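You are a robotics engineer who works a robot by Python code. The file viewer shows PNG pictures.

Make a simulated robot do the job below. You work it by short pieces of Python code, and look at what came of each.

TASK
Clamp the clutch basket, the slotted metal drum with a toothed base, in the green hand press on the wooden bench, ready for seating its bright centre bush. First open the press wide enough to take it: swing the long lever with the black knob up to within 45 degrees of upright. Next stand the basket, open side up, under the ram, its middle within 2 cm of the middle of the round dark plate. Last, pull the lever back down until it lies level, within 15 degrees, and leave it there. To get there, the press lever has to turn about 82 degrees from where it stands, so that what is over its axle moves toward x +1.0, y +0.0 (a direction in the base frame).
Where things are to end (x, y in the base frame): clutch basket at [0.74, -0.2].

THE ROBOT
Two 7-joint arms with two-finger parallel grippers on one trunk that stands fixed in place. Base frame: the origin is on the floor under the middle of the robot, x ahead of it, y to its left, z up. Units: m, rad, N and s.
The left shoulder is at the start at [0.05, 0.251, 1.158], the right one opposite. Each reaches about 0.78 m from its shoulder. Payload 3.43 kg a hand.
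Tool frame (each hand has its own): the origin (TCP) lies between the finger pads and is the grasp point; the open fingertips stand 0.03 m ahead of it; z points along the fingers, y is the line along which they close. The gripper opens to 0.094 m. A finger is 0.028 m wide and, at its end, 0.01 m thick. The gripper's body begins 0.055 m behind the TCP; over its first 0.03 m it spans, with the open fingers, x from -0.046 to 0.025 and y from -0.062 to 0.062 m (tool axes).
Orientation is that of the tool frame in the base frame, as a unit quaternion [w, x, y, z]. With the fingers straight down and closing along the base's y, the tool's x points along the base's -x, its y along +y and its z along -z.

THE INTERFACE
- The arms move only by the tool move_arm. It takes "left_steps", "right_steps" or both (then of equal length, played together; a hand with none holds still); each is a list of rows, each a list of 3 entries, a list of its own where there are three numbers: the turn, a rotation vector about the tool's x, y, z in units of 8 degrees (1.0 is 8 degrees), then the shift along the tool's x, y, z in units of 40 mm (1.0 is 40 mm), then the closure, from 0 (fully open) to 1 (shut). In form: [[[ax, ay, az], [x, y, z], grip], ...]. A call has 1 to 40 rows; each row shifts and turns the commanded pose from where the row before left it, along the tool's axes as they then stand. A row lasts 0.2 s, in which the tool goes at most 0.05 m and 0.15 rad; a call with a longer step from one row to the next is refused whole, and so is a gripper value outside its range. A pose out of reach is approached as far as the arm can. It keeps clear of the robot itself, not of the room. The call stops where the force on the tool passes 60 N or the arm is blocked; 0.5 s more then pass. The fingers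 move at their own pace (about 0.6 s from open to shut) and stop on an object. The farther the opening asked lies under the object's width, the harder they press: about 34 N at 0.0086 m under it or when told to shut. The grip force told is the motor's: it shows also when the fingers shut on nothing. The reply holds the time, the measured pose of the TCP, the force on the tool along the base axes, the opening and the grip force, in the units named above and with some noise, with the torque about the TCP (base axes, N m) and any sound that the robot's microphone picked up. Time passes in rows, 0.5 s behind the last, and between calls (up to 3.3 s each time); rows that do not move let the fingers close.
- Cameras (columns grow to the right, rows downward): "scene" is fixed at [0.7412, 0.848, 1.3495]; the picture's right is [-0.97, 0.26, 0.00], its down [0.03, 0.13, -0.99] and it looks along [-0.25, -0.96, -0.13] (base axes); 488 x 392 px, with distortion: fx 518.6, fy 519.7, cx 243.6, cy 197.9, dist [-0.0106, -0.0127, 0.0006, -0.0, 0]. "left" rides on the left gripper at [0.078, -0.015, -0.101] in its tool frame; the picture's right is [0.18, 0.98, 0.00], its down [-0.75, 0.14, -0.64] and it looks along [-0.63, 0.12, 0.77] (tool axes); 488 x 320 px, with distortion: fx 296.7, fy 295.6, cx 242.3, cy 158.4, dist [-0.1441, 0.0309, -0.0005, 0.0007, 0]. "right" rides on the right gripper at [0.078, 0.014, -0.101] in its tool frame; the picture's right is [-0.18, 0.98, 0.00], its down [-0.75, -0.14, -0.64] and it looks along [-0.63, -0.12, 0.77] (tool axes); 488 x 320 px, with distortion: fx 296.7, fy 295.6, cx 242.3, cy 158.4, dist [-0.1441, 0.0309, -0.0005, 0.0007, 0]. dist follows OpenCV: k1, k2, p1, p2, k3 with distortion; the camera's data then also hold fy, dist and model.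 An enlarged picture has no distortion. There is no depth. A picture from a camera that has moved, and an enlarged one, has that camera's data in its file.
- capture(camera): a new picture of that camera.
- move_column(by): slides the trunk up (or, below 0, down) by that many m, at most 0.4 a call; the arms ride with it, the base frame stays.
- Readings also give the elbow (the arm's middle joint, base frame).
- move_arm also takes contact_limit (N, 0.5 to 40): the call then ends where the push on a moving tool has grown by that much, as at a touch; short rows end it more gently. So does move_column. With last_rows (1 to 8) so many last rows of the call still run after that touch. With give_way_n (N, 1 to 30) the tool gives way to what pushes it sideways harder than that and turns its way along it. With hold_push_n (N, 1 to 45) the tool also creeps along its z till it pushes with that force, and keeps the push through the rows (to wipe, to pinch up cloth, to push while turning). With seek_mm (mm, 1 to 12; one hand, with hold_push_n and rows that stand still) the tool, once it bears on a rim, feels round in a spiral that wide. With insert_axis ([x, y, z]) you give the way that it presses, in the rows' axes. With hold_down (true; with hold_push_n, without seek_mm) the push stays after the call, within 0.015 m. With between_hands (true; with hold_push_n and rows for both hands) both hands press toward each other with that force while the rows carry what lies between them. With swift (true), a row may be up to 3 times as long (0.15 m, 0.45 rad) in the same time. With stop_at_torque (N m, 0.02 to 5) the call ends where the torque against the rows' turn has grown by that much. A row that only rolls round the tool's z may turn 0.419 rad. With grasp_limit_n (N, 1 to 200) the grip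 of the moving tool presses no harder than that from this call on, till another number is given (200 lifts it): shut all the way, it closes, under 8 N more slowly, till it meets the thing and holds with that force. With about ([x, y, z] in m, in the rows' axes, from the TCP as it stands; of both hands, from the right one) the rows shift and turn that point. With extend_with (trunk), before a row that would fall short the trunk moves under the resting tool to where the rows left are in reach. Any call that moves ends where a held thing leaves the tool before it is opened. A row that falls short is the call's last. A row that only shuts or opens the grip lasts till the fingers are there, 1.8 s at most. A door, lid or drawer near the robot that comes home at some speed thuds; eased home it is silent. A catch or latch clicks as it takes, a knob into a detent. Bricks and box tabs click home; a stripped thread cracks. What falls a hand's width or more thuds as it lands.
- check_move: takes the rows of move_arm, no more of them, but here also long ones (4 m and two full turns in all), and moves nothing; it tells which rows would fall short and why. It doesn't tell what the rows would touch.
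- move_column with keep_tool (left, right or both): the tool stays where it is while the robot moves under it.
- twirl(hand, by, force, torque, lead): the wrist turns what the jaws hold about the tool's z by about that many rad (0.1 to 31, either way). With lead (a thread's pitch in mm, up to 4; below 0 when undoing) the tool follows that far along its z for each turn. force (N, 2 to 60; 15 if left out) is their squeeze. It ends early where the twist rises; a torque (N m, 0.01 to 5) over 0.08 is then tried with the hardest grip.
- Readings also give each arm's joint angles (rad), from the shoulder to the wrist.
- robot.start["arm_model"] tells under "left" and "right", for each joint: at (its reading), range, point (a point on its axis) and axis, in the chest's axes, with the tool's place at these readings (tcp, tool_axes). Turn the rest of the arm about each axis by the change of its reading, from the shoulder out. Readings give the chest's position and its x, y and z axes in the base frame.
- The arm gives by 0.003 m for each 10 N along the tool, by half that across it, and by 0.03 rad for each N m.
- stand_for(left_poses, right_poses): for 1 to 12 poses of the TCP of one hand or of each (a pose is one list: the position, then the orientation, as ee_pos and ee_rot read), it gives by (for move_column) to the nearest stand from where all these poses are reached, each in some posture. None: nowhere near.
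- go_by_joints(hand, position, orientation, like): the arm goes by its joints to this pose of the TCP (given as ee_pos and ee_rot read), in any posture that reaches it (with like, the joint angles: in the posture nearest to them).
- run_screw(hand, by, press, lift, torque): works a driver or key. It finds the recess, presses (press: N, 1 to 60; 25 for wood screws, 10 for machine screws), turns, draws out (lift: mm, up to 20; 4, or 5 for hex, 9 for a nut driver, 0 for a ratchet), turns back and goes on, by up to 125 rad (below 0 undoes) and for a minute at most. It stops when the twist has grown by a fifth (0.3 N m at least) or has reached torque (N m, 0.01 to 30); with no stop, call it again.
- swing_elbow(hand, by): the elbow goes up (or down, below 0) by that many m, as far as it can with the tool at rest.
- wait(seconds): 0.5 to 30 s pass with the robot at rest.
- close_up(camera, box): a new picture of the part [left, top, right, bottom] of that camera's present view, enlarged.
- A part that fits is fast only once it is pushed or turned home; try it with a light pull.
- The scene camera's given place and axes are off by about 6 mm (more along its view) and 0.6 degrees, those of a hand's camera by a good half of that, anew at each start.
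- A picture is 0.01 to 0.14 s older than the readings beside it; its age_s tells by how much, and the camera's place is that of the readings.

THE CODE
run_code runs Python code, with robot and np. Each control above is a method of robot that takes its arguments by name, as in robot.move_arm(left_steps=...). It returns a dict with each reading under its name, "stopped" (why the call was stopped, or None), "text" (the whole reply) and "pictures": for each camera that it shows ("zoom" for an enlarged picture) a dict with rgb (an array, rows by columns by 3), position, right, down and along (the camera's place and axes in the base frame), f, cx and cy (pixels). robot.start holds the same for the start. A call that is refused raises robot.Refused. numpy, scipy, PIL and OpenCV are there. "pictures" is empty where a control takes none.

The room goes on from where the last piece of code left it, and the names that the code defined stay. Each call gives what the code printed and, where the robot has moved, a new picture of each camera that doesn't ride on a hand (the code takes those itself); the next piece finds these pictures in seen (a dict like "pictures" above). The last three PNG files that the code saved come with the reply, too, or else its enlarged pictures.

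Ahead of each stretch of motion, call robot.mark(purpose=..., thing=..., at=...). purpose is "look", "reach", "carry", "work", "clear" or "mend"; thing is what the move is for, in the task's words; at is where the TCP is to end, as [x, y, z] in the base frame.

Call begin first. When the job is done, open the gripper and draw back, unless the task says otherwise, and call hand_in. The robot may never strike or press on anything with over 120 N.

Request:
begin()

```text
The code runs in /workdir/runs/start0.
time_s: 0.0
left_ee_pos: [0.3756, 0.2512, 1.2936]
left_ee_rot: [0.0, -0.001, 1.0, -0.002]
left_ft_force: [-0.6, -0.5, 0.0]
left_moment: [-0.01, -0.03, -0.01]
left_opening: 0.0941
left_grasp_force: 0.0
left_joint angles: [2.52, 0.709, -1.82, 1.473, 2.267, -2.011, 0.833]
left_elbow: [0.1939, 0.43, 1.3492]
right_ee_pos: [0.3757, -0.2506, 1.2693]
right_ee_rot: [-0.001, 0.0, 1.0, 0.0]
right_ft_force: [0.1, -0.2, 0.0]
right_moment: [-0.01, 0.02, 0.0]
right_opening: 0.0938
right_grasp_force: 0.1
right_joint angles: [2.412, 0.761, -1.705, 1.56, -0.937, 2.011, -2.239]
right_elbow: [0.2069, -0.4396, 1.3284]
trunk travel left (down, up): [-0.373, 0.058]
chest position: [0.0, -0.0012, 1.1569]
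chest axes: [[1.0, 0.0, 0.0], [0.0, 1.0, 0.0], [0.0, 0.0, 1.0]]
at 0 s; pictures: scene
```

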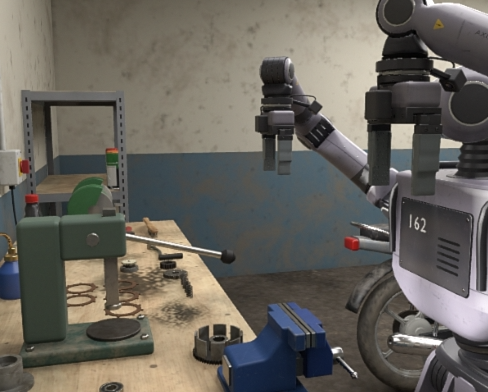

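```python
from PIL import Image
import json
print(robot.start.keys())
print(robot.start['text'])
print(robot.start['arm_model'])
p=robot.start['pictures']['scene']
print({k:v for k,v in p.items() if k!='rgb'})
def save(p,name,s=1):
    im=Image.fromarray(np.asarray(p['rgb']).astype('uint8'))
    if s!=1: im=im.resize((int(im.width*s),int(im.height*s)),Image.LANCZOS)
    im.save(name)
def meta(p): return {k:v for k,v in p.items() if k!='rgb'}
L0=robot.capture(camera='left')['pictures']['left']; R0=robot.capture(camera='right')['pictures']['right']
S0=p
save(S0,'s0.png',2);save(L0,'l0.png',2);save(R0,'r0.png',2)
print(meta(L0),meta(R0))
```

```text
dict_keys(['stopped', 'text', 'time_s', 'left_ee_pos', 'left_ee_rot', 'left_ft_force', 'left_moment', 'left_opening', 'left_grasp_force', 'left_joint angles', 'left_elbow', 'right_ee_pos', 'right_ee_rot', 'right_ft_force', 'right_moment', 'right_opening', 'right_grasp_force', 'right_joint angles', 'right_elbow', 'trunk travel left (down, up)', 'chest position', 'chest axes', 'pictures', 'arm_model'])
time_s: 0.0
left_ee_pos: [0.3756, 0.2512, 1.2936]
left_ee_rot: [0.0, -0.001, 1.0, -0.002]
left_ft_force: [-0.6, -0.5, 0.0]
left_moment: [-0.01, -0.03, -0.01]
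left_opening: 0.0941
left_grasp_force: 0.0
left_joint angles: [2.52, 0.709, -1.82, 1.473, 2.267, -2.011, 0.833]
left_elbow: [0.1939, 0.43, 1.3492]
right_ee_pos: [0.3757, -0.2506, 1.2693]
right_ee_rot: [-0.001, 0.0, 1.0, 0.0]
right_ft_force: [0.1, -0.2, 0.0]
right_moment: [-0.01, 0.02, 0.0]
right_opening: 0.0938
right_grasp_force: 0.1
right_joint angles: [2.412, 0.761, -1.705, 1.56, -0.937, 2.011, -2.239]
right_elbow: [0.2069, -0.4396, 1.3284]
trunk travel left (down, up): [-0.373, 0.058]
chest position: [0.0, -0.0012, 1.1569]
chest axes: [[1.0, 0.0, 0.0], [0.0, 1.0, 0.0], [0.0, 0.0, 1.0]]
{'left': {'at': [2.52026, 0.70843, -1.82108, 1.47288, 2.26718, -2.0101, 0.83339], 'range': [[-1.15192, 2.96706], [-0.40143, 2.56563], [-2.56563, 2.56563], [0.03491, 2.51327], [-2.86234, 2.86234], [-2.00713, 2.00713], [-3.00197, 3.00197]], 'point': [[0.05, 0.1867, 0.0], [0.05, 0.2511, 0.0], [0.0895, 0.3092, 0.0551], [0.1929, 0.4301, 0.1911], [0.2567, 0.3828, 0.242], [0.376, 0.2519, 0.3256], [0.376, 0.2517, 0.2706]], 'axis': [[0.0, -1.0, 0.0], [-0.8131, 0.0, 0.5822], [-0.4421, -0.6507, -0.6174], [0.6939, 0.1881, -0.6951], [-0.6089, 0.6686, -0.4269], [-0.74, -0.6726, 0.0021], [0.0004, 0.0028, 1.0]], 'slides': [False, False, False, False, False, False, False], 'tcp': [0.3759, 0.2514, 0.1356], 'tool_axes': [[-1.0, -0.0002, 0.0004], [-0.0002, 1.0, -0.0028], [-0.0004, -0.0028, -1.0]]}, 'right': {'at': [2.41117, 0.76027, -1.70501, 1.56015, -0.93794, 2.00992, -2.23856], 'range': [[-1.15192, 2.96706], [-0.40143, 2.56563], [-2.56563, 2.56563], [0.03491, 2.51327], [-2.86234, 2.86234], [-2.00713, 2.00713], [-3.00197, 3.00197]], 'point': [[0.05, -0.1867, 0.0], [0.05, -0.2511, 0.0], [0.0932, -0.3127, 0.0482], [0.205, -0.4419, 0.169], [0.2662, -0.3903, 0.2189], [0.3759, -0.2511, 0.3022], [0.3759, -0.2511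, 0.2472]], 'axis': [[0.0, -1.0, 0.0], [0.7449, 0.0, -0.6672], [0.4834, -0.6892, 0.5398], [-0.6767, 0.0969, 0.7298], [0.5604, 0.7107, 0.4252], [-0.7852, 0.6192, 0.0], [0.0, 0.0, -1.0]], 'slides': [False, False, False, False, False, False, False], 'tcp': [0.3759, -0.2511, 0.1122], 'tool_axes': [[-1.0, -0.0001, 0.0], [-0.0001, 1.0, 0.0], [0.0, 0.0, -1.0]]}}
{'position': array([0.7412, 0.848 , 1.3495]), 'right': array([-0.9666,  0.2565,  0.    ]), 'down': array([ 0.0339,  0.1279, -0.9912]), 'along': array([-0.2542, -0.9581, -0.1323]), 'f': 518.6, 'cx': 243.6, 'cy': 197.9, 'fy': 519.7, 'dist': array([-0.0106, -0.0127,  0.0006, -0.    ,  0.    ]), 'model': 'radial', 'age_s': 0.066}
{'position': array([0.2983, 0.2382, 1.3942]), 'right': array([-0.1835,  0.983 , -0.0023]), 'down': array([0.7556, 0.1425, 0.6394]), 'along': array([ 0.6288,  0.1157, -0.7689]), 'f': 296.7, 'cx': 242.3, 'cy': 158.4, 'fy': 295.6, 'dist': array([-0.1441,  0.0309, -0.0005,  0.0007,  0.    ]), 'model': 'radial', 'age_s': 0.032} {'position': array([ 0.2975, -0.238 ,  1.3714]), 'right': array([ 1.836e-01,  9.830e-01, -4.000e-04]), 'down': array([ 0.7541, -0.1405,  0.6416]), 'along': array([ 0.6307, -0.1182, -0.767 ]), 'f': 296.7, 'cx': 242.3, 'cy': 158.4, 'fy': 295.6, 'dist': array([-0.1441,  0.0309, -0.0005,  0.0007,  0.    ]), 'model': 'radial', 'age_s': 0.03}
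at 0 s; pictures: s0.png, l0.png, r0.png
```

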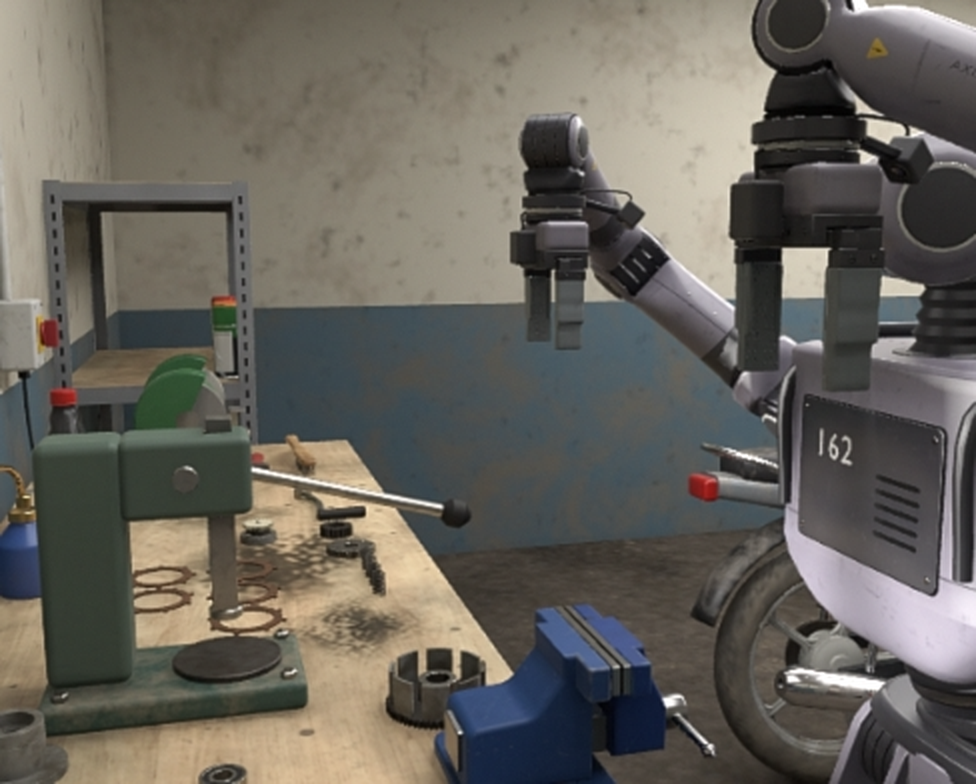

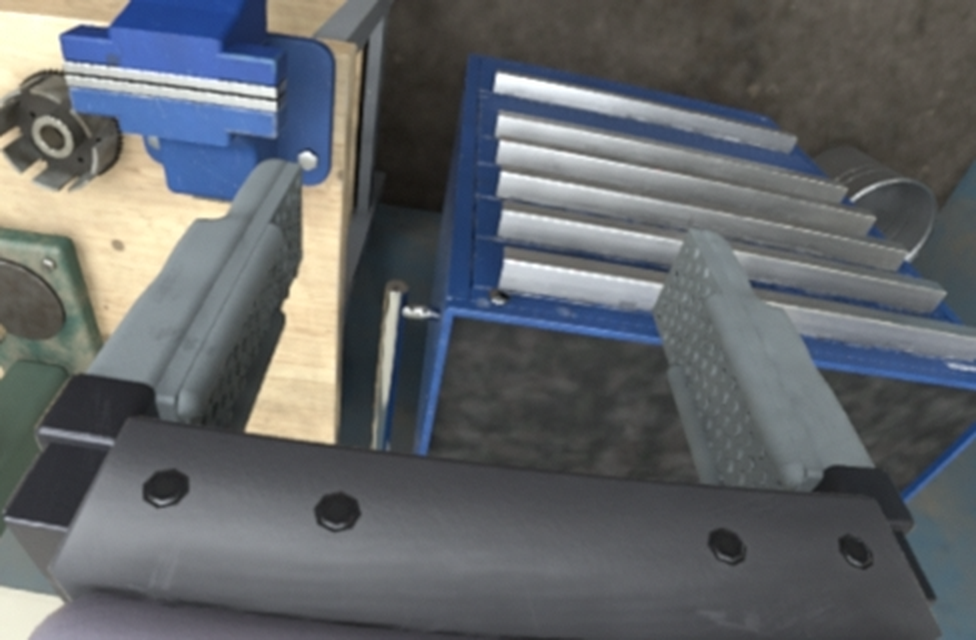

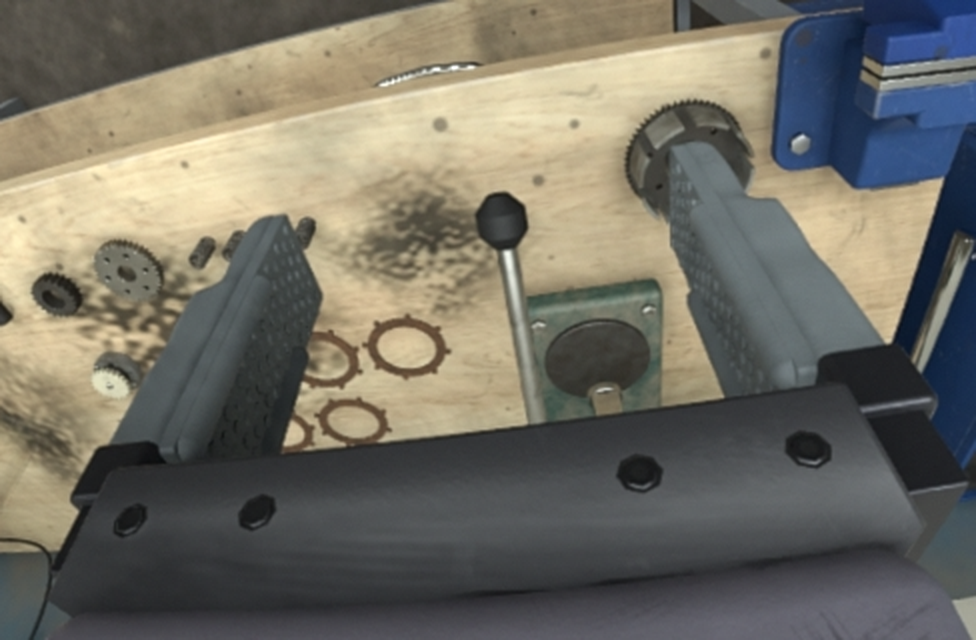

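```python
import cv2
from scipy.spatial.transform import Rotation as Rot
def ray(p,u,v):
    fx=p['f']; fy=p.get('fy',fx)
    K=np.array([[fx,0,p['cx']],[0,fy,p['cy']],[0,0,1.]])
    d=np.array(p['dist'],float) if p.get('dist') is not None else np.zeros(5)
    xy=cv2.undistortPointsIter(np.array([[[u,v]]],float),K,d,None,None,(3,100,1e-9))[0,0]
    r=xy[0]*np.array(p['right'])+xy[1]*np.array(p['down'])+np.array(p['along'])
    return np.array(p['position'],float), r/np.linalg.norm(r)
def proj(p,X):
    X=np.atleast_2d(np.array(X,float))-np.array(p['position'])
    c=np.stack([X@np.array(p['right']),X@np.array(p['down']),X@np.array(p['along'])],1)
    fx=p['f']; fy=p.get('fy',fx)
    K=np.array([[fx,0,p['cx']],[0,fy,p['cy']],[0,0,1.]])
    d=np.array(p['dist'],float) if p.get('dist') is not None else np.zeros(5)
    return cv2.projectPoints(c,np.zeros(3),np.zeros(3),K,d)[0][:,0,:]
def tri(*obs):
    A=np.zeros((3,3));b=np.zeros(3);rs=[]
    for p,u,v in obs:
        o,d=ray(p,u,v);M=np.eye(3)-np.outer(d,d);A+=M;b+=M@o;rs.append((o,M))
    X=np.linalg.solve(A,b)
    return X.round(4),[round(float(np.linalg.norm(M@(X-o))),4) for o,M in rs]
def onz(p,u,v,z):
    o,d=ray(p,u,v);return (o+d*(z-o[2])/d[2]).round(4)
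def ony(p,u,v,y):
    o,d=ray(p,u,v);return (o+d*(y-o[1])/d[1]).round(4)
def zoom(cam,box,name=None):
    r=robot.close_up(camera=cam,box=box);p=r['pictures']['zoom']
    if name: save(p,name)
    return p
Z1=zoom('scene',[0,190,250,392],'z1.png');print(meta(Z1),Z1['rgb'].shape)
Z2=zoom('scene',[175,305,265,377],'z2.png');print(meta(Z2))
Z3=zoom('right',[220,30,400,220],'z3.png');print(meta(Z3),Z3['rgb'].shape)
```

```text
{'position': array([0.7412, 0.848 , 1.3495]), 'right': array([-0.9666,  0.2565,  0.    ]), 'down': array([ 0.0339,  0.1279, -0.9912]), 'along': array([-0.2542, -0.9581, -0.1323]), 'f': 1002.9, 'cx': 474.5, 'cy': 15.3, 'age_s': 0.066} (392, 488, 3)
{'position': array([0.7412, 0.848 , 1.3495]), 'right': array([-0.9666,  0.2565,  0.    ]), 'down': array([ 0.0339,  0.1279, -0.9912]), 'along': array([-0.2542, -0.9581, -0.1323]), 'f': 2808.2, 'cx': 372.0, 'cy': -578.0, 'age_s': 0.066}
{'position': array([ 0.2975, -0.238 ,  1.3714]), 'right': array([ 1.836e-01,  9.830e-01, -4.000e-04]), 'down': array([ 0.7541, -0.1405,  0.6416]), 'along': array([ 0.6307, -0.1182, -0.767 ]), 'f': 469.1, 'cx': 128.4, 'cy': 218.3, 'age_s': 0.03} (321, 488, 3)
at 0 s; pictures: z1.png, z2.png, z3.png
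```

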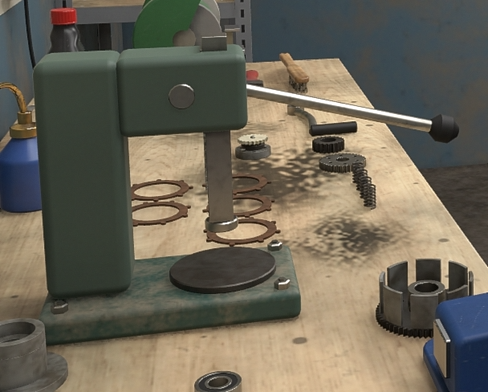

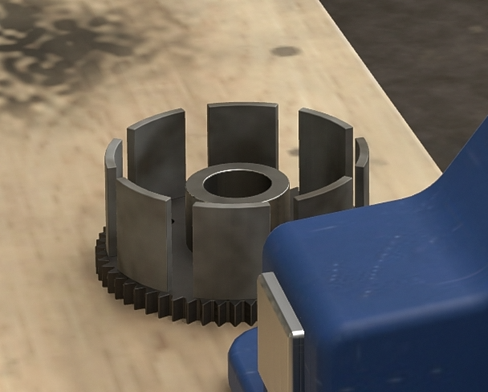

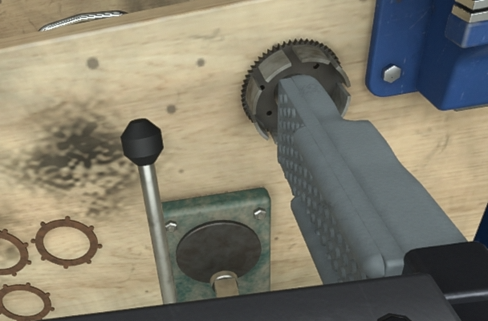

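```python
Z4=zoom('left',[0,25,75,105]);save(Z4,'z4.png',2);print(meta(Z4),Z4['rgb'].shape)
Z5=zoom('right',[225,90,345,215]);save(Z5,'z5.png',2);print(meta(Z5),Z5['rgb'].shape)
Z6=zoom('scene',[70,190,250,335]);save(Z6,'z6.png',2);print(meta(Z6),Z6['rgb'].shape)
```

```text
{'position': array([0.2983, 0.2382, 1.3942]), 'right': array([-0.1835,  0.983 , -0.0023]), 'down': array([0.7556, 0.1425, 0.6394]), 'along': array([ 0.6288,  0.1157, -0.7689]), 'f': 988.8, 'cx': 964.3, 'cy': 509.1, 'age_s': 0.032} (321, 488, 3)
{'position': array([ 0.2975, -0.238 ,  1.3714]), 'right': array([ 1.836e-01,  9.830e-01, -4.000e-04]), 'down': array([ 0.7541, -0.1405,  0.6416]), 'along': array([ 0.6307, -0.1182, -0.767 ]), 'f': 741.3, 'cx': 134.2, 'cy': 175.7, 'age_s': 0.03} (321, 488, 3)
{'position': array([0.7412, 0.848 , 1.3495]), 'right': array([-0.9666,  0.2565,  0.    ]), 'down': array([ 0.0339,  0.1279, -0.9912]), 'along': array([-0.2542, -0.9581, -0.1323]), 'f': 1401.1, 'cx': 470.2, 'cy': 21.4, 'age_s': 0.066} (392, 488, 3)
at 0 s; pictures: z4.png, z5.png, z6.png
```

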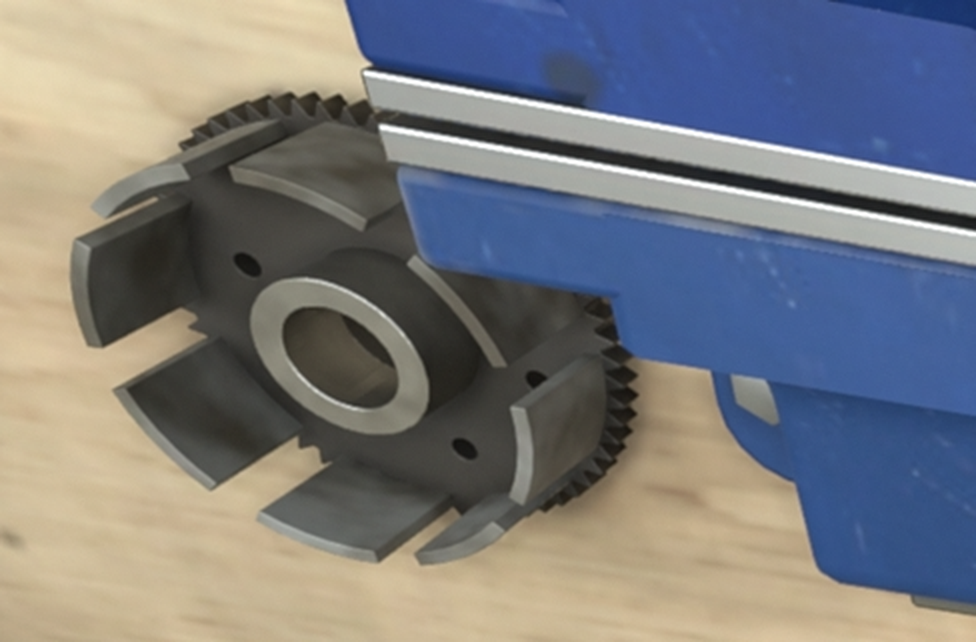

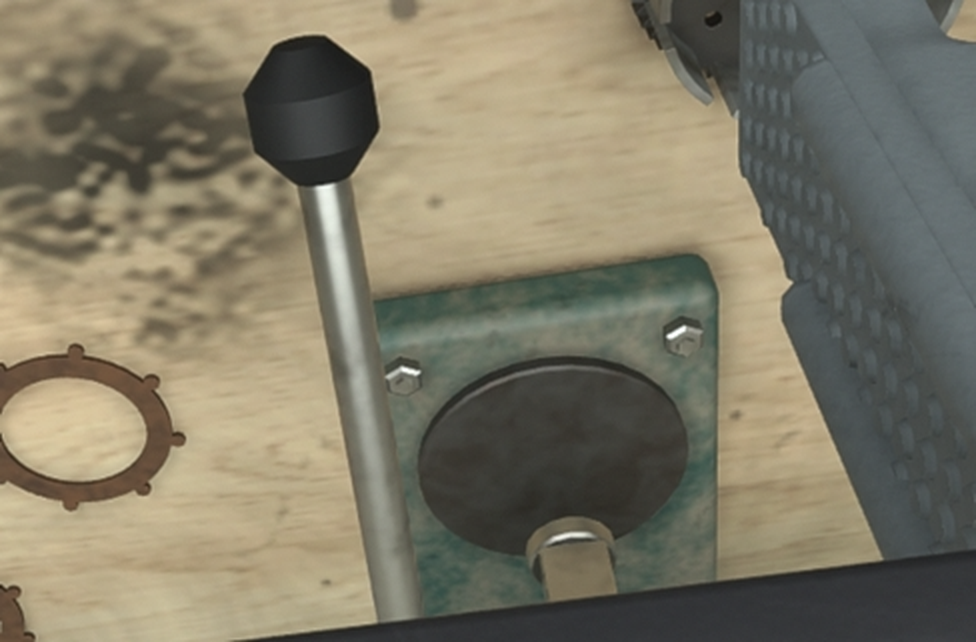

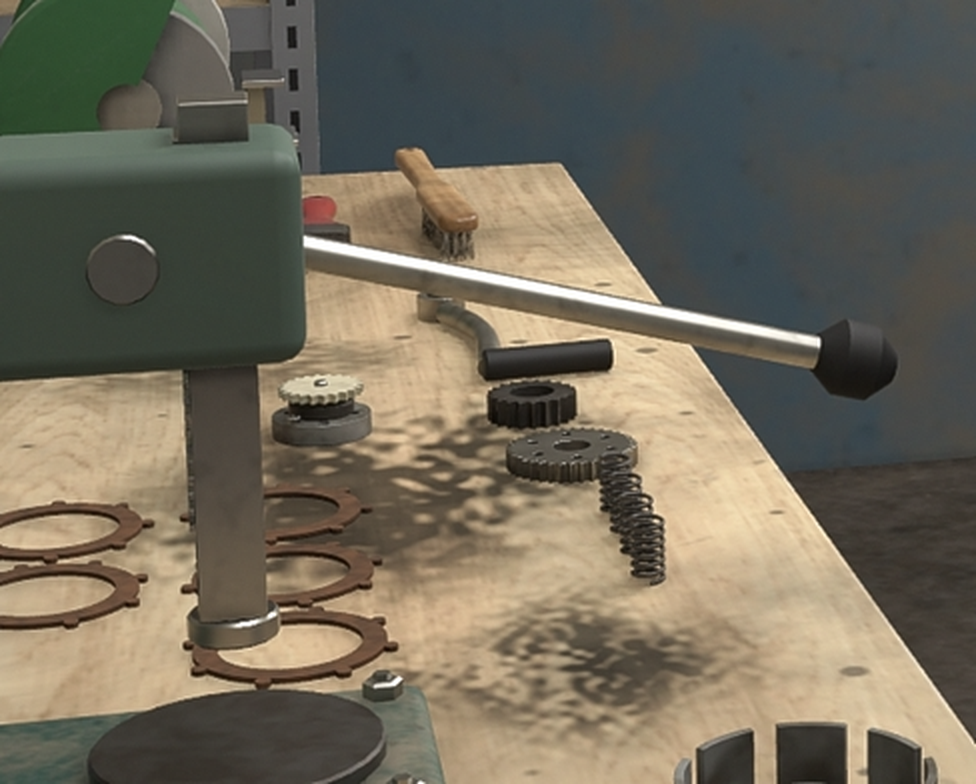

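```python
def h(p,U,V,s=2): return (p,(U+.5)/s-.5,(V+.5)/s-.5)
print('knob',tri(h(Z5,312,111),h(Z6,857,359)))
print('plate',tri(h(Z5,554,459),(Z1,222.5,270)))
print('bolt -y',tri(h(Z5,403,380),h(Z6,383,680)))
print('bolt +y',tri(h(Z5,684,340),(Z1,282,281)))
print('bush',tri(h(Z4,339,356),(Z2,237.5,183)))
print('ram foot',tri(h(Z5,571,555),h(Z6,234,620)))
print('spot',tri(h(Z5,403,6),h(Z6,853,671)))
print('spot2',tri((Z3,171.5,109),(Z2,285,51)))
print('spot3',tri((Z3,92.5,63),(Z2,285,51)))
print('spot4',tri((Z3,200.5,62),(Z2,285,51)))
print('spot5',tri(h(L0,118,245),h(S0,307,732)))
print('bolt +y',tri(h(Z5,684,340),(Z1,282,281),h(L0,48,263)))
Z7=zoom('scene',[10,200,170,375]);save(Z7,'z7.png',2);print(meta(Z7),Z7['rgb'].shape)
Z8=zoom('left',[0,100,80,260]);save(Z8,'z8.png',2);print(meta(Z8),Z8['rgb'].shape)
Z9=zoom('right',[305,40,390,115]);save(Z9,'z9.png',2);print(meta(Z9),Z9['rgb'].shape)
```

```text
knob (array([ 0.481 , -0.2623,  1.0636]), [0.002, 0.002])
plate (array([ 0.7355, -0.2024,  0.9389]), [0.0041, 0.0041])
bolt -y (array([ 0.6774, -0.2573,  0.9435]), [0.0038, 0.0038])
bolt +y (array([ 0.6775, -0.1506,  0.9421]), [0.0033, 0.0033])
bush (array([ 0.5398, -0.0945,  0.9443]), [0.0017, 0.0017])
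ram foot (array([ 0.735 , -0.2036,  0.9914]), [0.004, 0.004])
spot (array([ 0.5028, -0.2322,  0.9479]), [0.0118, 0.0118])
spot2 (array([ 0.5027, -0.2315,  0.9482]), [0.012, 0.012])
spot3 (array([ 0.472 , -0.3078,  0.9115]), [0.0022, 0.0022])
spot4 (array([ 0.4863, -0.2069,  0.9454]), [0.0115, 0.0115])
spot5 (array([ 0.6685, -0.0739,  0.9138]), [0.0019, 0.0019])
bolt +y (array([ 0.6804, -0.1455,  0.9402]), [0.0054, 0.0059, 0.0069])
{'position': array([0.7412, 0.848 , 1.3495]), 'right': array([-0.9666,  0.2565,  0.    ]), 'down': array([ 0.0339,  0.1279, -0.9912]), 'along': array([-0.2542, -0.9581, -0.1323]), 'f': 1158.6, 'cx': 556.8, 'cy': -4.7, 'age_s': 0.066} (392, 488, 3)
{'position': array([0.2983, 0.2382, 1.3942]), 'right': array([-0.1835,  0.983 , -0.0023]), 'down': array([0.7556, 0.1425, 0.6394]), 'along': array([ 0.6288,  0.1157, -0.7689]), 'f': 527.0, 'cx': 513.8, 'cy': 115.9, 'age_s': 0.032} (321, 488, 3)
{'position': array([ 0.2975, -0.238 ,  1.3714]), 'right': array([ 1.836e-01,  9.830e-01, -4.000e-04]), 'down': array([ 0.7541, -0.1405,  0.6416]), 'along': array([ 0.6307, -0.1182, -0.767 ]), 'f': 1159.6, 'cx': -186.1, 'cy': 492.8, 'age_s': 0.03} (321, 488, 3)
at 0 s; pictures: z7.png, z8.png, z9.png
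```

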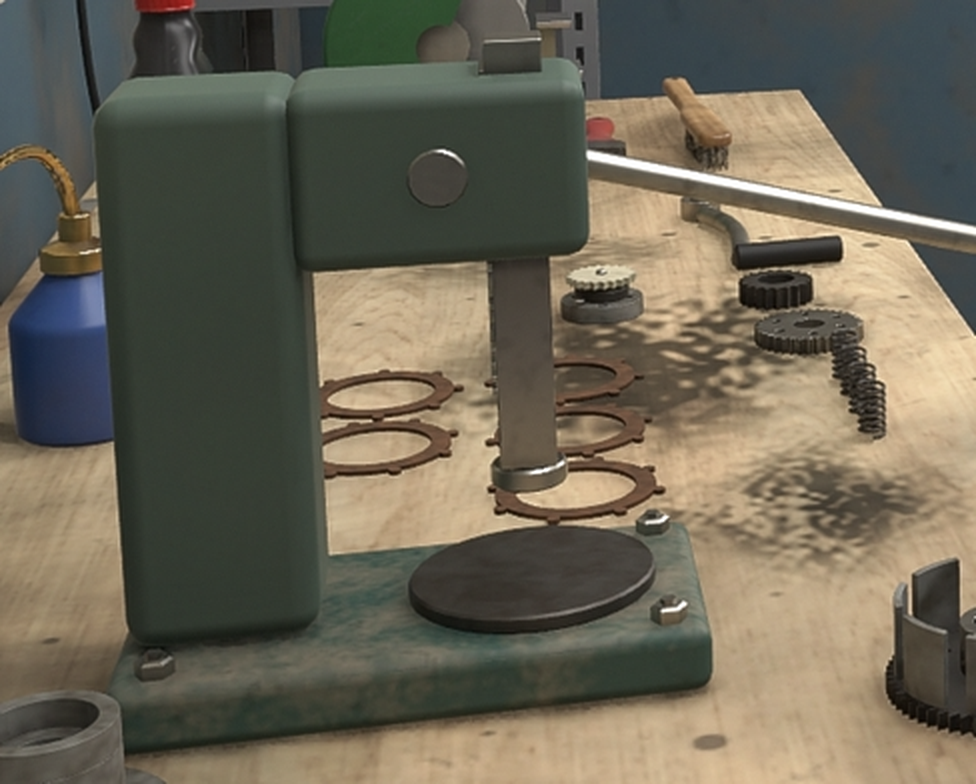

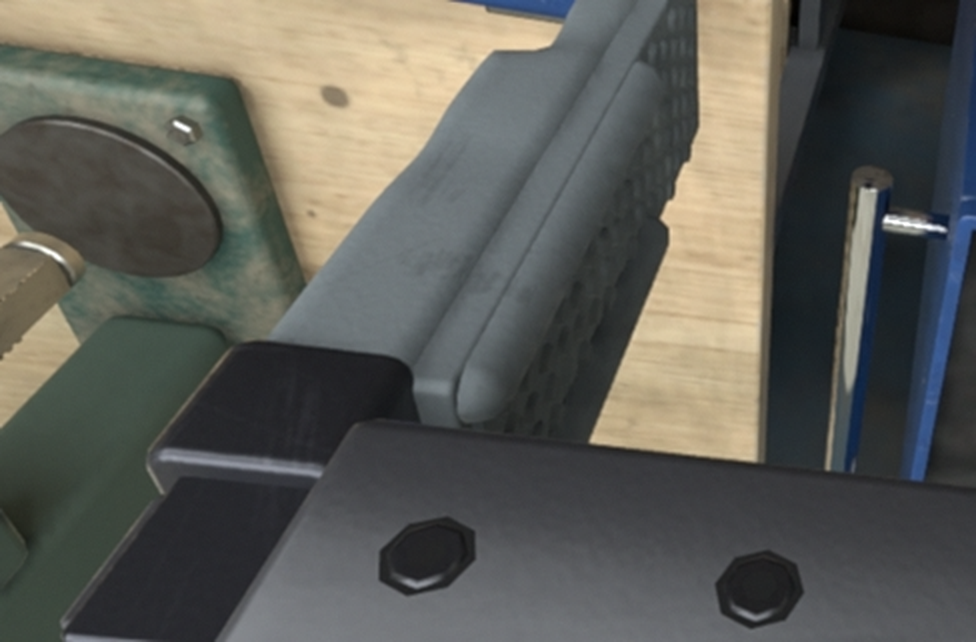

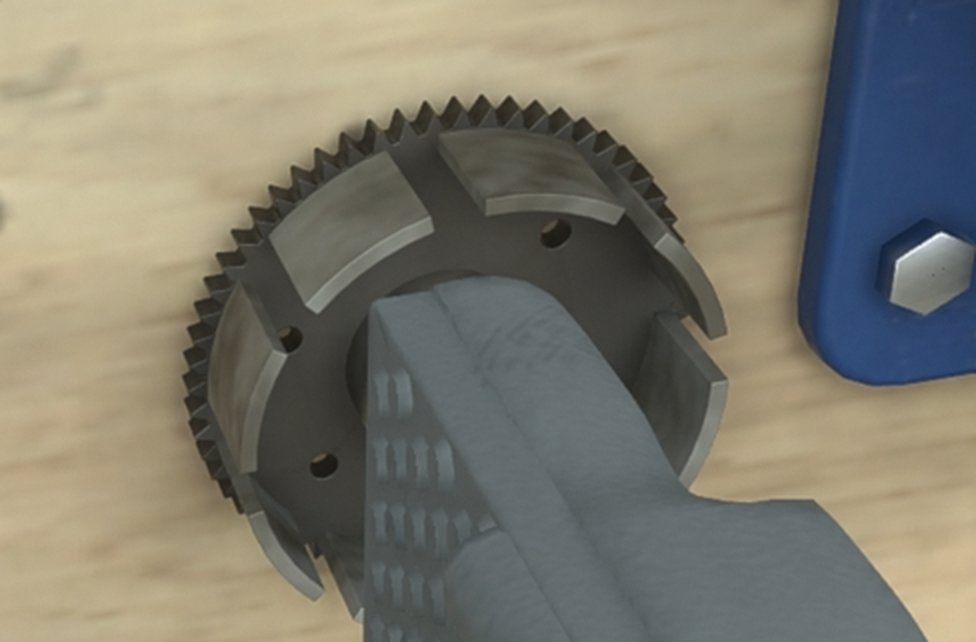

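```python
Za=zoom('scene',[235,50,345,185]);save(Za,'za.png',2);print(meta(Za),Za['rgb'].shape)
Zb=zoom('scene',[345,45,488,205]);save(Zb,'zb.png',2);print(meta(Zb),Zb['rgb'].shape)
Zc=zoom('scene',[180,285,370,392]);save(Zc,'zc.png',2);print(meta(Zc),Zc['rgb'].shape)
```

```text
{'position': array([0.7412, 0.848 , 1.3495]), 'right': array([-0.9666,  0.2565,  0.    ]), 'down': array([ 0.0339,  0.1279, -0.9912]), 'along': array([-0.2542, -0.9581, -0.1323]), 'f': 1504.9, 'cx': 109.0, 'cy': 428.9, 'age_s': 0.066} (392, 488, 3)
{'position': array([0.7412, 0.848 , 1.3495]), 'right': array([-0.9666,  0.2565,  0.    ]), 'down': array([ 0.0339,  0.1279, -0.9912]), 'along': array([-0.2542, -0.9581, -0.1323]), 'f': 1265.8, 'cx': -120.6, 'cy': 374.4, 'age_s': 0.066} (392, 488, 3)
{'position': array([0.7412, 0.848 , 1.3495]), 'right': array([-0.9666,  0.2565,  0.    ]), 'down': array([ 0.0339,  0.1279, -0.9912]), 'along': array([-0.2542, -0.9581, -0.1323]), 'f': 1329.2, 'cx': 163.2, 'cy': -121.2, 'age_s': 0.066} (392, 488, 3)
at 0 s; pictures: za.png, zb.png, zc.png
```

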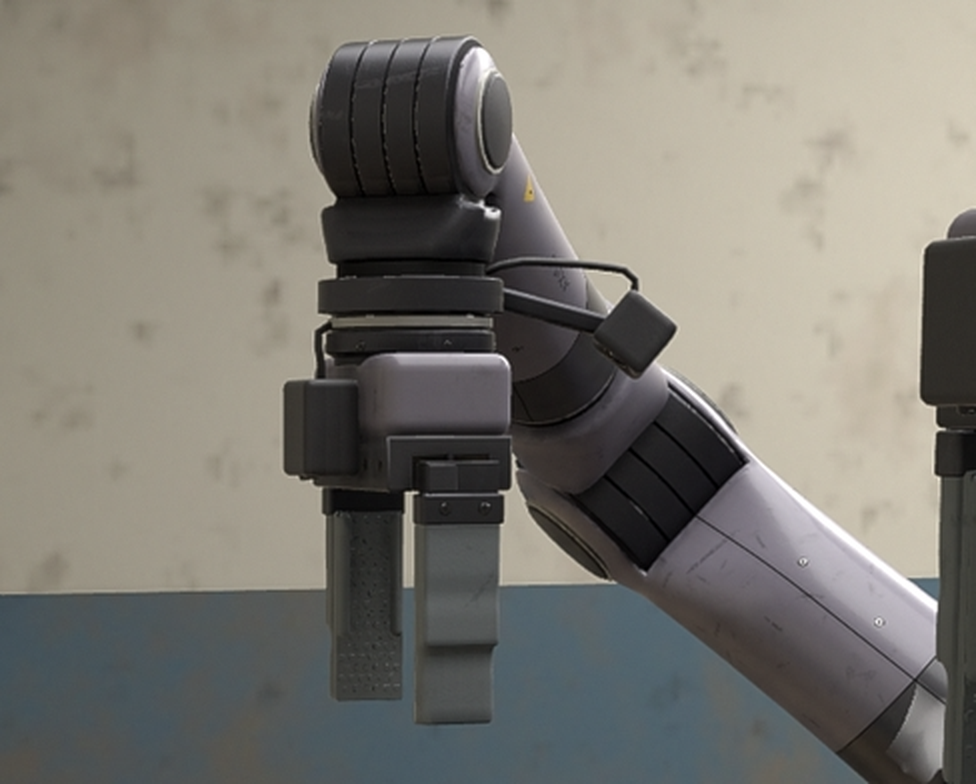

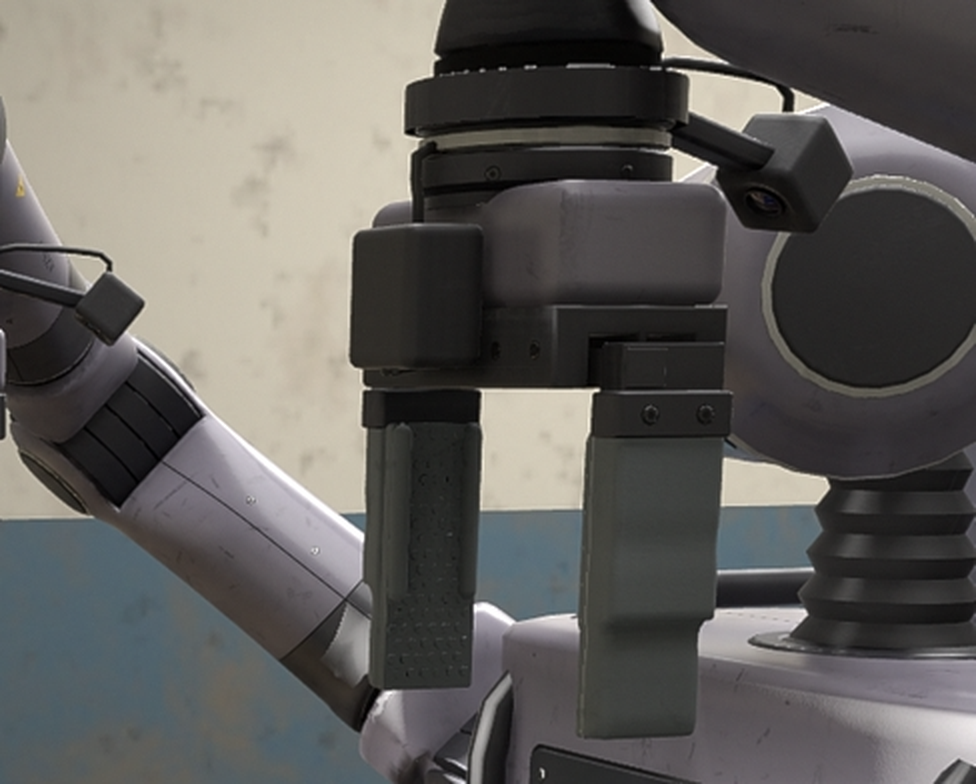

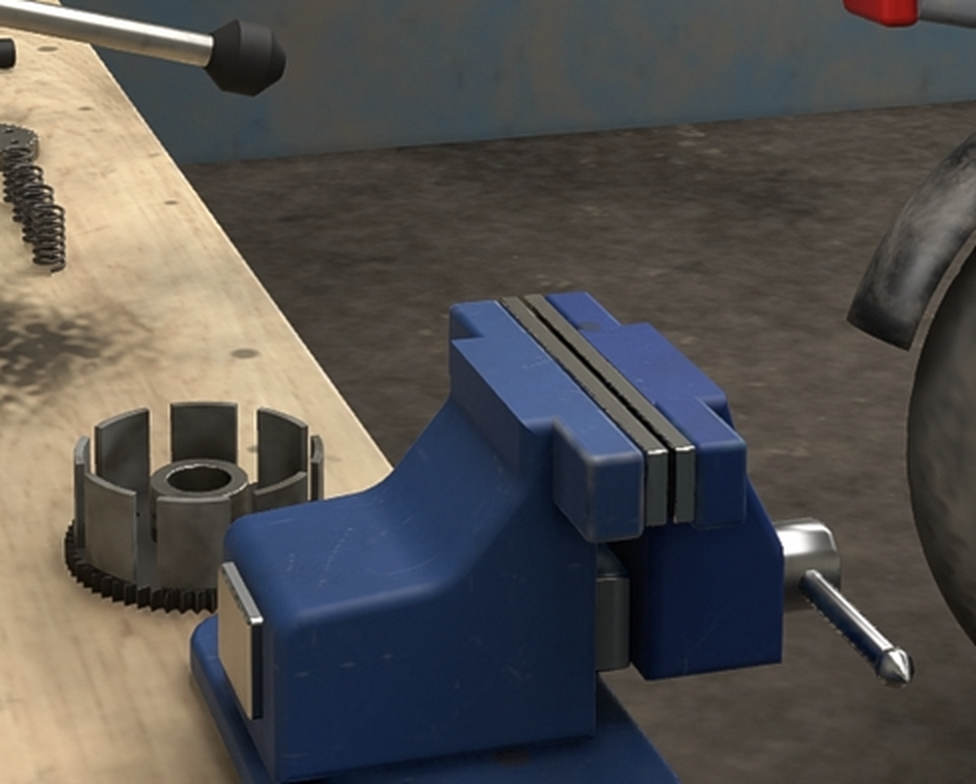

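```python
from scipy.optimize import least_squares
def corr(p,d):
    q=dict(p);R=Rot.from_rotvec(d[3:]).as_matrix()
    q['position']=np.array(p['position'])+d[:3]
    for k in('right','down','along'):q[k]=R@np.array(p[k])
    return q
tabobs=[('L',)+h(Z4,*x) for x in [(232,174),(365,222),(413,260),(498,365),(518,407),(518,500),(497,527),(419,559),(378,557),(260,517),(215,486),(119,390),(95,345),(82,241),(99,212),(185,170)]]
tabobs+=[('R',)+h(Z9,*x) for x in [(486,207),(620,215),(313,306),(431,224),(249,470),(280,353),(255,514),(318,596),(662,240),(717,336),(719,382)]]
tabobs+=[('S',Z2)+x for x in [(208,104),(277,105),(128,128),(183,110),(301,110),(350,127),(118,179),(168,199),(193,205),(270,205),(296,196),(351,178)]]
for c,p,u,v in tabobs:
    X=onz(p,u,v,0.955);print(c,X,round(np.hypot(X[0]-.54,X[1]+.0945),4),round(np.degrees(np.arctan2(X[1]+.0945,X[0]-.54)),1))
```

```text
L [ 0.494  -0.0949  0.955 ] 0.046 -179.5
L [ 0.4996 -0.0701  0.955 ] 0.0472 148.9
L [ 0.5063 -0.0622  0.955 ] 0.0467 136.2
L [ 0.528  -0.0503  0.955 ] 0.0458 105.2
L [ 0.5377 -0.0484  0.955 ] 0.0462 92.9
L [ 0.5621 -0.0545  0.955 ] 0.0457 61.1
L [ 0.5704 -0.0613  0.955 ] 0.045 47.5
L [ 0.5828 -0.0822  0.955 ] 0.0445 16.0
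L [ 0.5841 -0.0918  0.955 ] 0.0442 3.5
L [ 0.5781 -0.1164  0.955 ] 0.0439 -29.9
L [ 0.5716 -0.1241  0.955 ] 0.0433 -43.1
L [ 0.5503 -0.1373  0.955 ] 0.044 -76.5
L [ 0.5399 -0.1385  0.955 ] 0.044 -90.1
L [ 0.5153 -0.1321  0.955 ] 0.045 -123.3
L [ 0.5079 -0.126   0.955 ] 0.045 -135.5
L [ 0.495  -0.1045  0.955 ] 0.0461 -167.5
R [ 0.4862 -0.114   0.955 ] 0.0572 -160.1
R [ 0.4922 -0.0898  0.955 ] 0.048 174.4
R [ 0.4997 -0.1451  0.955 ] 0.0647 -128.5
R [ 0.4876 -0.1238  0.955 ] 0.06 -150.8
R [ 0.5318 -0.1574  0.955 ] 0.0634 -97.4
R [ 0.508  -0.1512  0.955 ] 0.0651 -119.4
R [ 0.5419 -0.1563  0.955 ] 0.0618 -88.2
R [ 0.5632 -0.1439  0.955 ] 0.0546 -64.8
R [ 0.4985 -0.0818  0.955 ] 0.0434 163.0
R [ 0.5198 -0.0698  0.955 ] 0.0319 129.3
R [ 0.5295 -0.0683  0.955 ] 0.0282 111.8
S [ 0.5408 -0.1483  0.955 ] 0.0538 -89.1
S [ 0.5159 -0.1406  0.955 ] 0.052 -117.6
S [ 0.574  -0.1326  0.955 ] 0.0511 -48.3
S [ 0.551  -0.1447  0.955 ] 0.0514 -77.6
S [ 0.5083 -0.1334  0.955 ] 0.0502 -129.2
S [ 0.4947 -0.1125  0.955 ] 0.0487 -158.3
S [ 0.5855 -0.087   0.955 ] 0.0461 9.4
S [ 0.5718 -0.0654  0.955 ] 0.0431 42.5
S [ 0.5644 -0.0582  0.955 ] 0.0437 56.1
S [ 0.5388 -0.0514  0.955 ] 0.0431 91.6
S [ 0.5284 -0.0566  0.955 ] 0.0396 107.0
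S [ 0.5061 -0.0668  0.955 ] 0.0438 140.7
at 0 s; pictures: none, as the robot has not moved
```

```python
# tab index: A=4 (~165deg), B=3, C=2, D=1, E=0(-15), F=7, G=6, H=5 ; side +1 = larger angle
ids=[(4,1),(4,-1),(3,1),(3,-1),(2,1),(2,-1),(1,1),(1,-1),(0,1),(0,-1),(7,1),(7,-1),(6,1),(6,-1),(5,1),(5,-1)]
ids+=[(4,1),(4,-1),(5,1),(5,-1),(6,1),(6,-1),(7,-1),(7,1),(3,1),(3,-1),(2,1)]
ids+=[(6,1),(6,-1),(7,1),(7,-1),(5,1),(5,-1),(1,-1),(1,1),(2,-1),(2,1),(3,-1),(3,1)]
pts={'knob':[('R',)+h(Z5,312,111),('S',)+h(Z6,857,359)],
'plate':[('R',)+h(Z5,554,461),('S',)+h(Z7,532,571)],
'boltm':[('R',)+h(Z5,403,380),('S',)+h(Z6,383,678)],
'boltp':[('R',)+h(Z5,684,340),('S',)+h(Z7,668,603),('L',)+h(Z8,181,132)],
'bush':[('L',)+h(Z4,339,356),('S',Z2,237.5,183)],
'spot3':[('R',Z3,92.5,63),('S',Z2,285,51)],
'spot5':[('L',)+h(Z8,335,96),('S',)+h(Z7,709,742)]}
names=list(pts)
def res(x):
    D={'S':x[0:6],'L':x[6:12],'R':x[12:18]}
    r=[x[0:3]/np.array([.004,.007,.004]),x[3:6]/.007,x[6:9]/.0025,x[9:12]/.004,x[12:15]/.0025,x[15:18]/.004]
    cx,cy,z,Rr,ph,ha=x[18:24]
    for (c,p,u,v),(i,s) in zip(tabobs,ids):
        a=ph+i*np.pi/4+s*ha
        r.append((proj(corr(p,D[c]),[cx+Rr*np.cos(a),cy+Rr*np.sin(a),z])[0]-[u,v])/1.5)
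    P=x[24:].reshape(-1,3)
    for n,X in zip(names,P):
        for c,p,u,v in pts[n]: r.append((proj(corr(p,D[c]),X)[0]-[u,v])/0.8)
    r.append((P[4,:2]-[cx,cy])/.0005); r.append([(P[2,2]-P[3,2])/.0005,(P[5,2]-P[6,2])/.0005]); r.append((P[1,:2]-[.74,-.2])/.003)
    # fingertips seen by the scene camera
    for p,U,V,X in [(Za,368,699,[.3757,-.2506-.047,1.2693-.03]),(Zb,422,687,[.3756,.2512-.047,1.2936-.03])]:
        _,u,v=h(p,U,V); r.append((proj(corr(p,D['S']),X)[0]-[u,v])/2.0)
    return np.concatenate(r)
x0=np.concatenate([np.zeros(18),[.54,-.1,.95,.045,np.radians(-15),np.radians(16)]]+[tri(*[o[1:] for o in pts[n]])[0] for n in names])
sol=least_squares(res,x0,x_scale=0.01);x=sol.x
np.set_printoptions(precision=4,suppress=True,linewidth=150)
print(sol.cost,x[:18].reshape(3,6));print(x[18:22],np.degrees(x[22:24]))
for n,X in zip(names,x[24:].reshape(-1,3)):print(n,X)
print(res(x)[-4:])
DS,DL,DR=x[0:6],x[6:12],x[12:18]
```

```text
18.625443038977863 [[-0.0002 -0.0005 -0.0016  0.0098 -0.002   0.0015]
 [-0.004   0.0004 -0.0003 -0.0013  0.0032 -0.0031]
 [-0.0024  0.0014  0.0013  0.002  -0.0047  0.0004]]
[ 0.5402 -0.1051  0.9401  0.0467] [-14.6295  16.1558]
knob [ 0.4856 -0.2603  1.0524]
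plate [ 0.7399 -0.1986  0.9339]
boltm [ 0.6826 -0.2541  0.9345]
boltp [ 0.6826 -0.1451  0.9344]
bush [ 0.5401 -0.1054  0.9283]
spot3 [ 0.4758 -0.307   0.8981]
spot5 [ 0.6712 -0.0829  0.898 ]
[ 0.8554  0.386   0.663  -0.3258]
at 0 s; pictures: none, as the robot has not moved
```

```python
def hs(p,U,V,s=2): return h(corr(p,DS),U,V,s)
def hl(p,U,V,s=2): return h(corr(p,DL),U,V,s)
def hr(p,U,V,s=2): return h(corr(p,DR),U,V,s)
K0=x[24:27].copy()
a=ony(*hs(Z6,305,252),K0[1]);b=ony(*hs(Z6,818,352),K0[1]);print(a,b,np.degrees(np.arctan2(b[2]-a[2],a[0]-b[0])))
for y in(-.17,-.165,-.16,-.155,-.15):
    A=ony(*hs(Z6,122,271),y);print(y,A,'line z',a[2]+(A[0]-a[0])*(a[2]-b[2])/(a[0]-b[0]))
print('ram foot bottom front',ony(*hs(Z6,234,647),-.2+.017),'l/r',ony(*hs(Z6,188,632),-.2),ony(*hs(Z6,280,628),-.2))
print('ram',ony(*hs(Z6,193,450),-.188),ony(*hs(Z6,261,450),-.188), 'top',ony(*hs(Z6,212,103),-.188))
print('head lower front',ony(*hs(Z6,305,358),-.168),'upper',ony(*hs(Z6,298,145),-.168))
print('column front',ony(*hs(Z7,312,450),-.168))
print('plate l/r',onz(*hs(Z7,409,585),.934),onz(*hs(Z7,655,562),.934))
print('base corner',onz(*hs(Z7,712,683),.898),onz(*hr(Z5,706,254),.898))
print('vice jaw -y',tri(hs(Zc,508,298),hl(Z4,383,142)),tri(hs(Zc,533,296),hl(Z4,367,87)))
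print('vice base corner',onz(*hr(Z9,800,300),.905),onz(*hr(R0,790,25),.905))
print('bench edge',onz(*hr(R0,400,95),.898),onz(*hr(R0,700,35),.898),onz(*hs(Z6,900,650),.898))
print('bush', [onz(*hs(Z2,u,183,1),.9283) for u in (185,203,272,290)])
print('knob size',ony(*hs(Z6,857,319),-.26),ony(*hs(Z6,857,399),-.26),ony(*hs(Z6,818,352),-.26),ony(*hs(Z6,897,367),-.26))
# lever line in right camera
for U,V in [(326,190),(400,615)]:
    o,d=ray(*hr(Z5,U,V)); n=np.array([-(a[2]-b[2]),0,a[0]-b[0]]); t=((a-o)@n)/(d@n);print(o+t*d)
```

```text
[ 0.7075 -0.2603  1.1098] [ 0.5014 -0.2603  1.0559] -14.655950492828326
-0.17 [ 0.7739 -0.17    1.1258] line z 1.127165162542455
-0.165 [ 0.7738 -0.165   1.1269] line z 1.1271390101892285
-0.16 [ 0.7736 -0.16    1.128 ] line z 1.1270867054827751
-0.155 [ 0.7734 -0.155   1.1291] line z 1.127034400776322
-0.15 [ 0.7733 -0.15    1.1302] line z 1.1270082484230954
ram foot bottom front [ 0.7401 -0.183   0.9785] l/r [ 0.7566 -0.2     0.9798] [ 0.723  -0.2     0.9783]
ram [ 0.7521 -0.188   1.0533] [ 0.7279 -0.188   1.0515] top [ 0.7408 -0.188   1.1821]
head lower front [ 0.7115 -0.168   1.0904] upper [ 0.7116 -0.168   1.1689]
column front [ 0.8301 -0.168   1.0104]
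plate l/r [ 0.7942 -0.1971  0.934 ] [ 0.6852 -0.1963  0.934 ]
base corner [ 0.6649 -0.1394  0.898 ] [ 0.6713 -0.1289  0.898 ]
vice jaw -y (array([ 0.4467, -0.0149,  1.0233]), [0.0001, 0.0001]) (array([ 0.4373, -0.0148,  1.0233]), [0.0001, 0.0001])
vice base corner [ 0.5427 -0.0296  0.905 ] [ 0.4369 -0.0238  0.905 ]
bench edge [ 0.4443 -0.3333  0.898 ] [ 0.4375 -0.0926  0.898 ] [ 0.4499 -0.3277  0.898 ]
bush [array([ 0.5586, -0.1103,  0.9283]), array([ 0.5523, -0.1087,  0.9283]), array([ 0.528 , -0.1023,  0.9283]), array([ 0.5216, -0.1006,  0.9283])]
knob size [ 0.4849 -0.26    1.069 ] [ 0.485  -0.26    1.0348] [ 0.5015 -0.26    1.056 ] [ 0.4678 -0.26    1.0474]
[ 0.5066 -0.2604  1.0573]
[ 0.6352 -0.2603  1.0909]
at 0 s; pictures: none, as the robot has not moved
```

```python
from scipy.spatial.transform import Slerp
from scipy.interpolate import CubicSpline, PchipInterpolator
def Rq(q): return Rot.from_quat([q[1],q[2],q[3],q[0]])
def qR(R): q=R.as_quat(); return [q[3],q[0],q[1],q[2]]
def ori(pitch,yaw=0):
    p=np.radians(pitch);z=np.array([np.cos(p),0,-np.sin(p)]);y=np.array([0,1.,0])
    return Rot.from_euler('z',yaw,degrees=True)*Rot.from_matrix(np.stack([np.cross(y,z),y,z],1))
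def rows_from(p0,R0_,poses):
    rows=[];p=np.array(p0,float);R=R0_
    for P,Q,g in poses:
        rows.append([(np.degrees((R.inv()*Q).as_rotvec())/8).tolist(),(R.inv().apply(np.array(P)-p)/.04).tolist(),float(g)])
        p=np.array(P,float);R=Q
    return rows
def ease(t): return t*t*(3-2*t)
def bez(C,t):
    C=[np.array(c,float) for c in C]
    while len(C)>1: C=[a*(1-t)+b*t for a,b in zip(C[:-1],C[1:])]
    return C[0]
def curve(C,Ra,Rb,ga,gb,n):
    s=Slerp([0,1],Rot.concatenate([Ra,Rb]))
    return [(bez(C,ease(i/n)),s(ease(i/n)),ga+(gb-ga)*ease(i/n)) for i in range(1,n+1)]
def G(op): return 1-op/.094
def mx(rows): return max(np.linalg.norm(r[0])*np.radians(8) for r in rows),max(np.linalg.norm(r[1])*.04 for r in rows)
AX=np.array([.774,-.2603,1.127]);LL=.298
def knob(a): a=np.radians(a);return AX+LL*np.array([-np.cos(a),0,np.sin(a)])
p0=np.array(robot.start['right_ee_pos']);Rs=Rq(robot.start['right_ee_rot'])
RL=ori(28);off=RL.apply([0,0,-.005])
pre=knob(-14.5)+off+[-.03,0,.055]
P1=curve([p0,p0+[.035,0,-.04],pre+[-.015,0,.04],pre],Rs,ori(33),0,G(.065),12)
P2=curve([pre,knob(-14.5)+off],ori(33),RL,G(.065),G(.065),4)
P3=[(knob(a)+off,RL,1) for a in np.linspace(-14.5,67.5,14)[1:]]
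rows=rows_from(p0,Rs,P1+P2+P3);print(mx(rows))
print(robot.check_move(right_steps=rows)['text'])
```

```text
(np.float64(0.12345096181458438), np.float64(0.03279025502203036))
every row is in reach
at 0 s; pictures: scene
```

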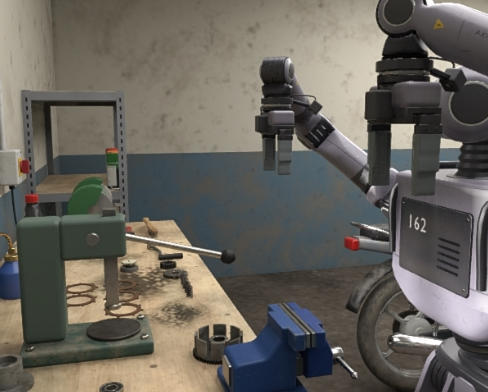

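```python
CMD={'p':p0.copy(),'R':Rs}
def go(poses,**kw):
    global last
    rows=rows_from(CMD['p'],CMD['R'],poses)
    last=robot.move_arm(right_steps=rows,**kw)
    P,Q,_=poses[-1];m=np.array(last['right_ee_pos']);M=Rq(last['right_ee_rot'])
    print('stopped',last['stopped'],'err',m-P,np.degrees((M*Q.inv()).as_rotvec()))
    print('\n'.join(l for l in last['text'].split('\n') if not l.startswith('left')))
    if last['stopped']: CMD.update(p=m,R=M)
    else: CMD.update(p=np.array(P),R=Q)
    return last
robot.mark(purpose='reach',thing='black knob of the press lever',at=(knob(-14.5)+off).tolist())
go(P1)
R1=robot.capture(camera='right')['pictures']['right'];save(R1,'r1.png',2)
print(proj(R1,knob(-14.5))*2,proj(R1,AX)*2)
```

```text
stopped None err [-0.0001  0.0007  0.0018] [ 0.0547 -0.1294 -0.1007]
time_s: 3.4
right_ee_pos: [0.451, -0.2596, 1.1115]
right_ee_rot: [0.478, 0.001, 0.878, 0.0]
right_ft_force: [-0.1, -0.2, 0.3]
right_moment: [-0.01, -0.01, 0.03]
right_opening: 0.0637
right_grasp_force: 0.0
right_joint angles: [2.171, 1.173, -1.983, 2.405, -2.29, 1.206, -1.735]
right_elbow: [0.163, -0.5158, 1.2282]
right joints allow a turn about the tool's z of: [4.887, -1.396]
trunk travel left (down, up): [-0.373, 0.058]
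chest position: [0.0008, 0.0001, 1.1589]
chest axes: [[1.0, 0.0, 0.0], [0.0, 1.0, -0.0001], [0.0, 0.0001, 1.0]]
[[463.665   69.6987]] [[530.8709 277.0196]]
at 3 s; pictures: scene, r1.png
```

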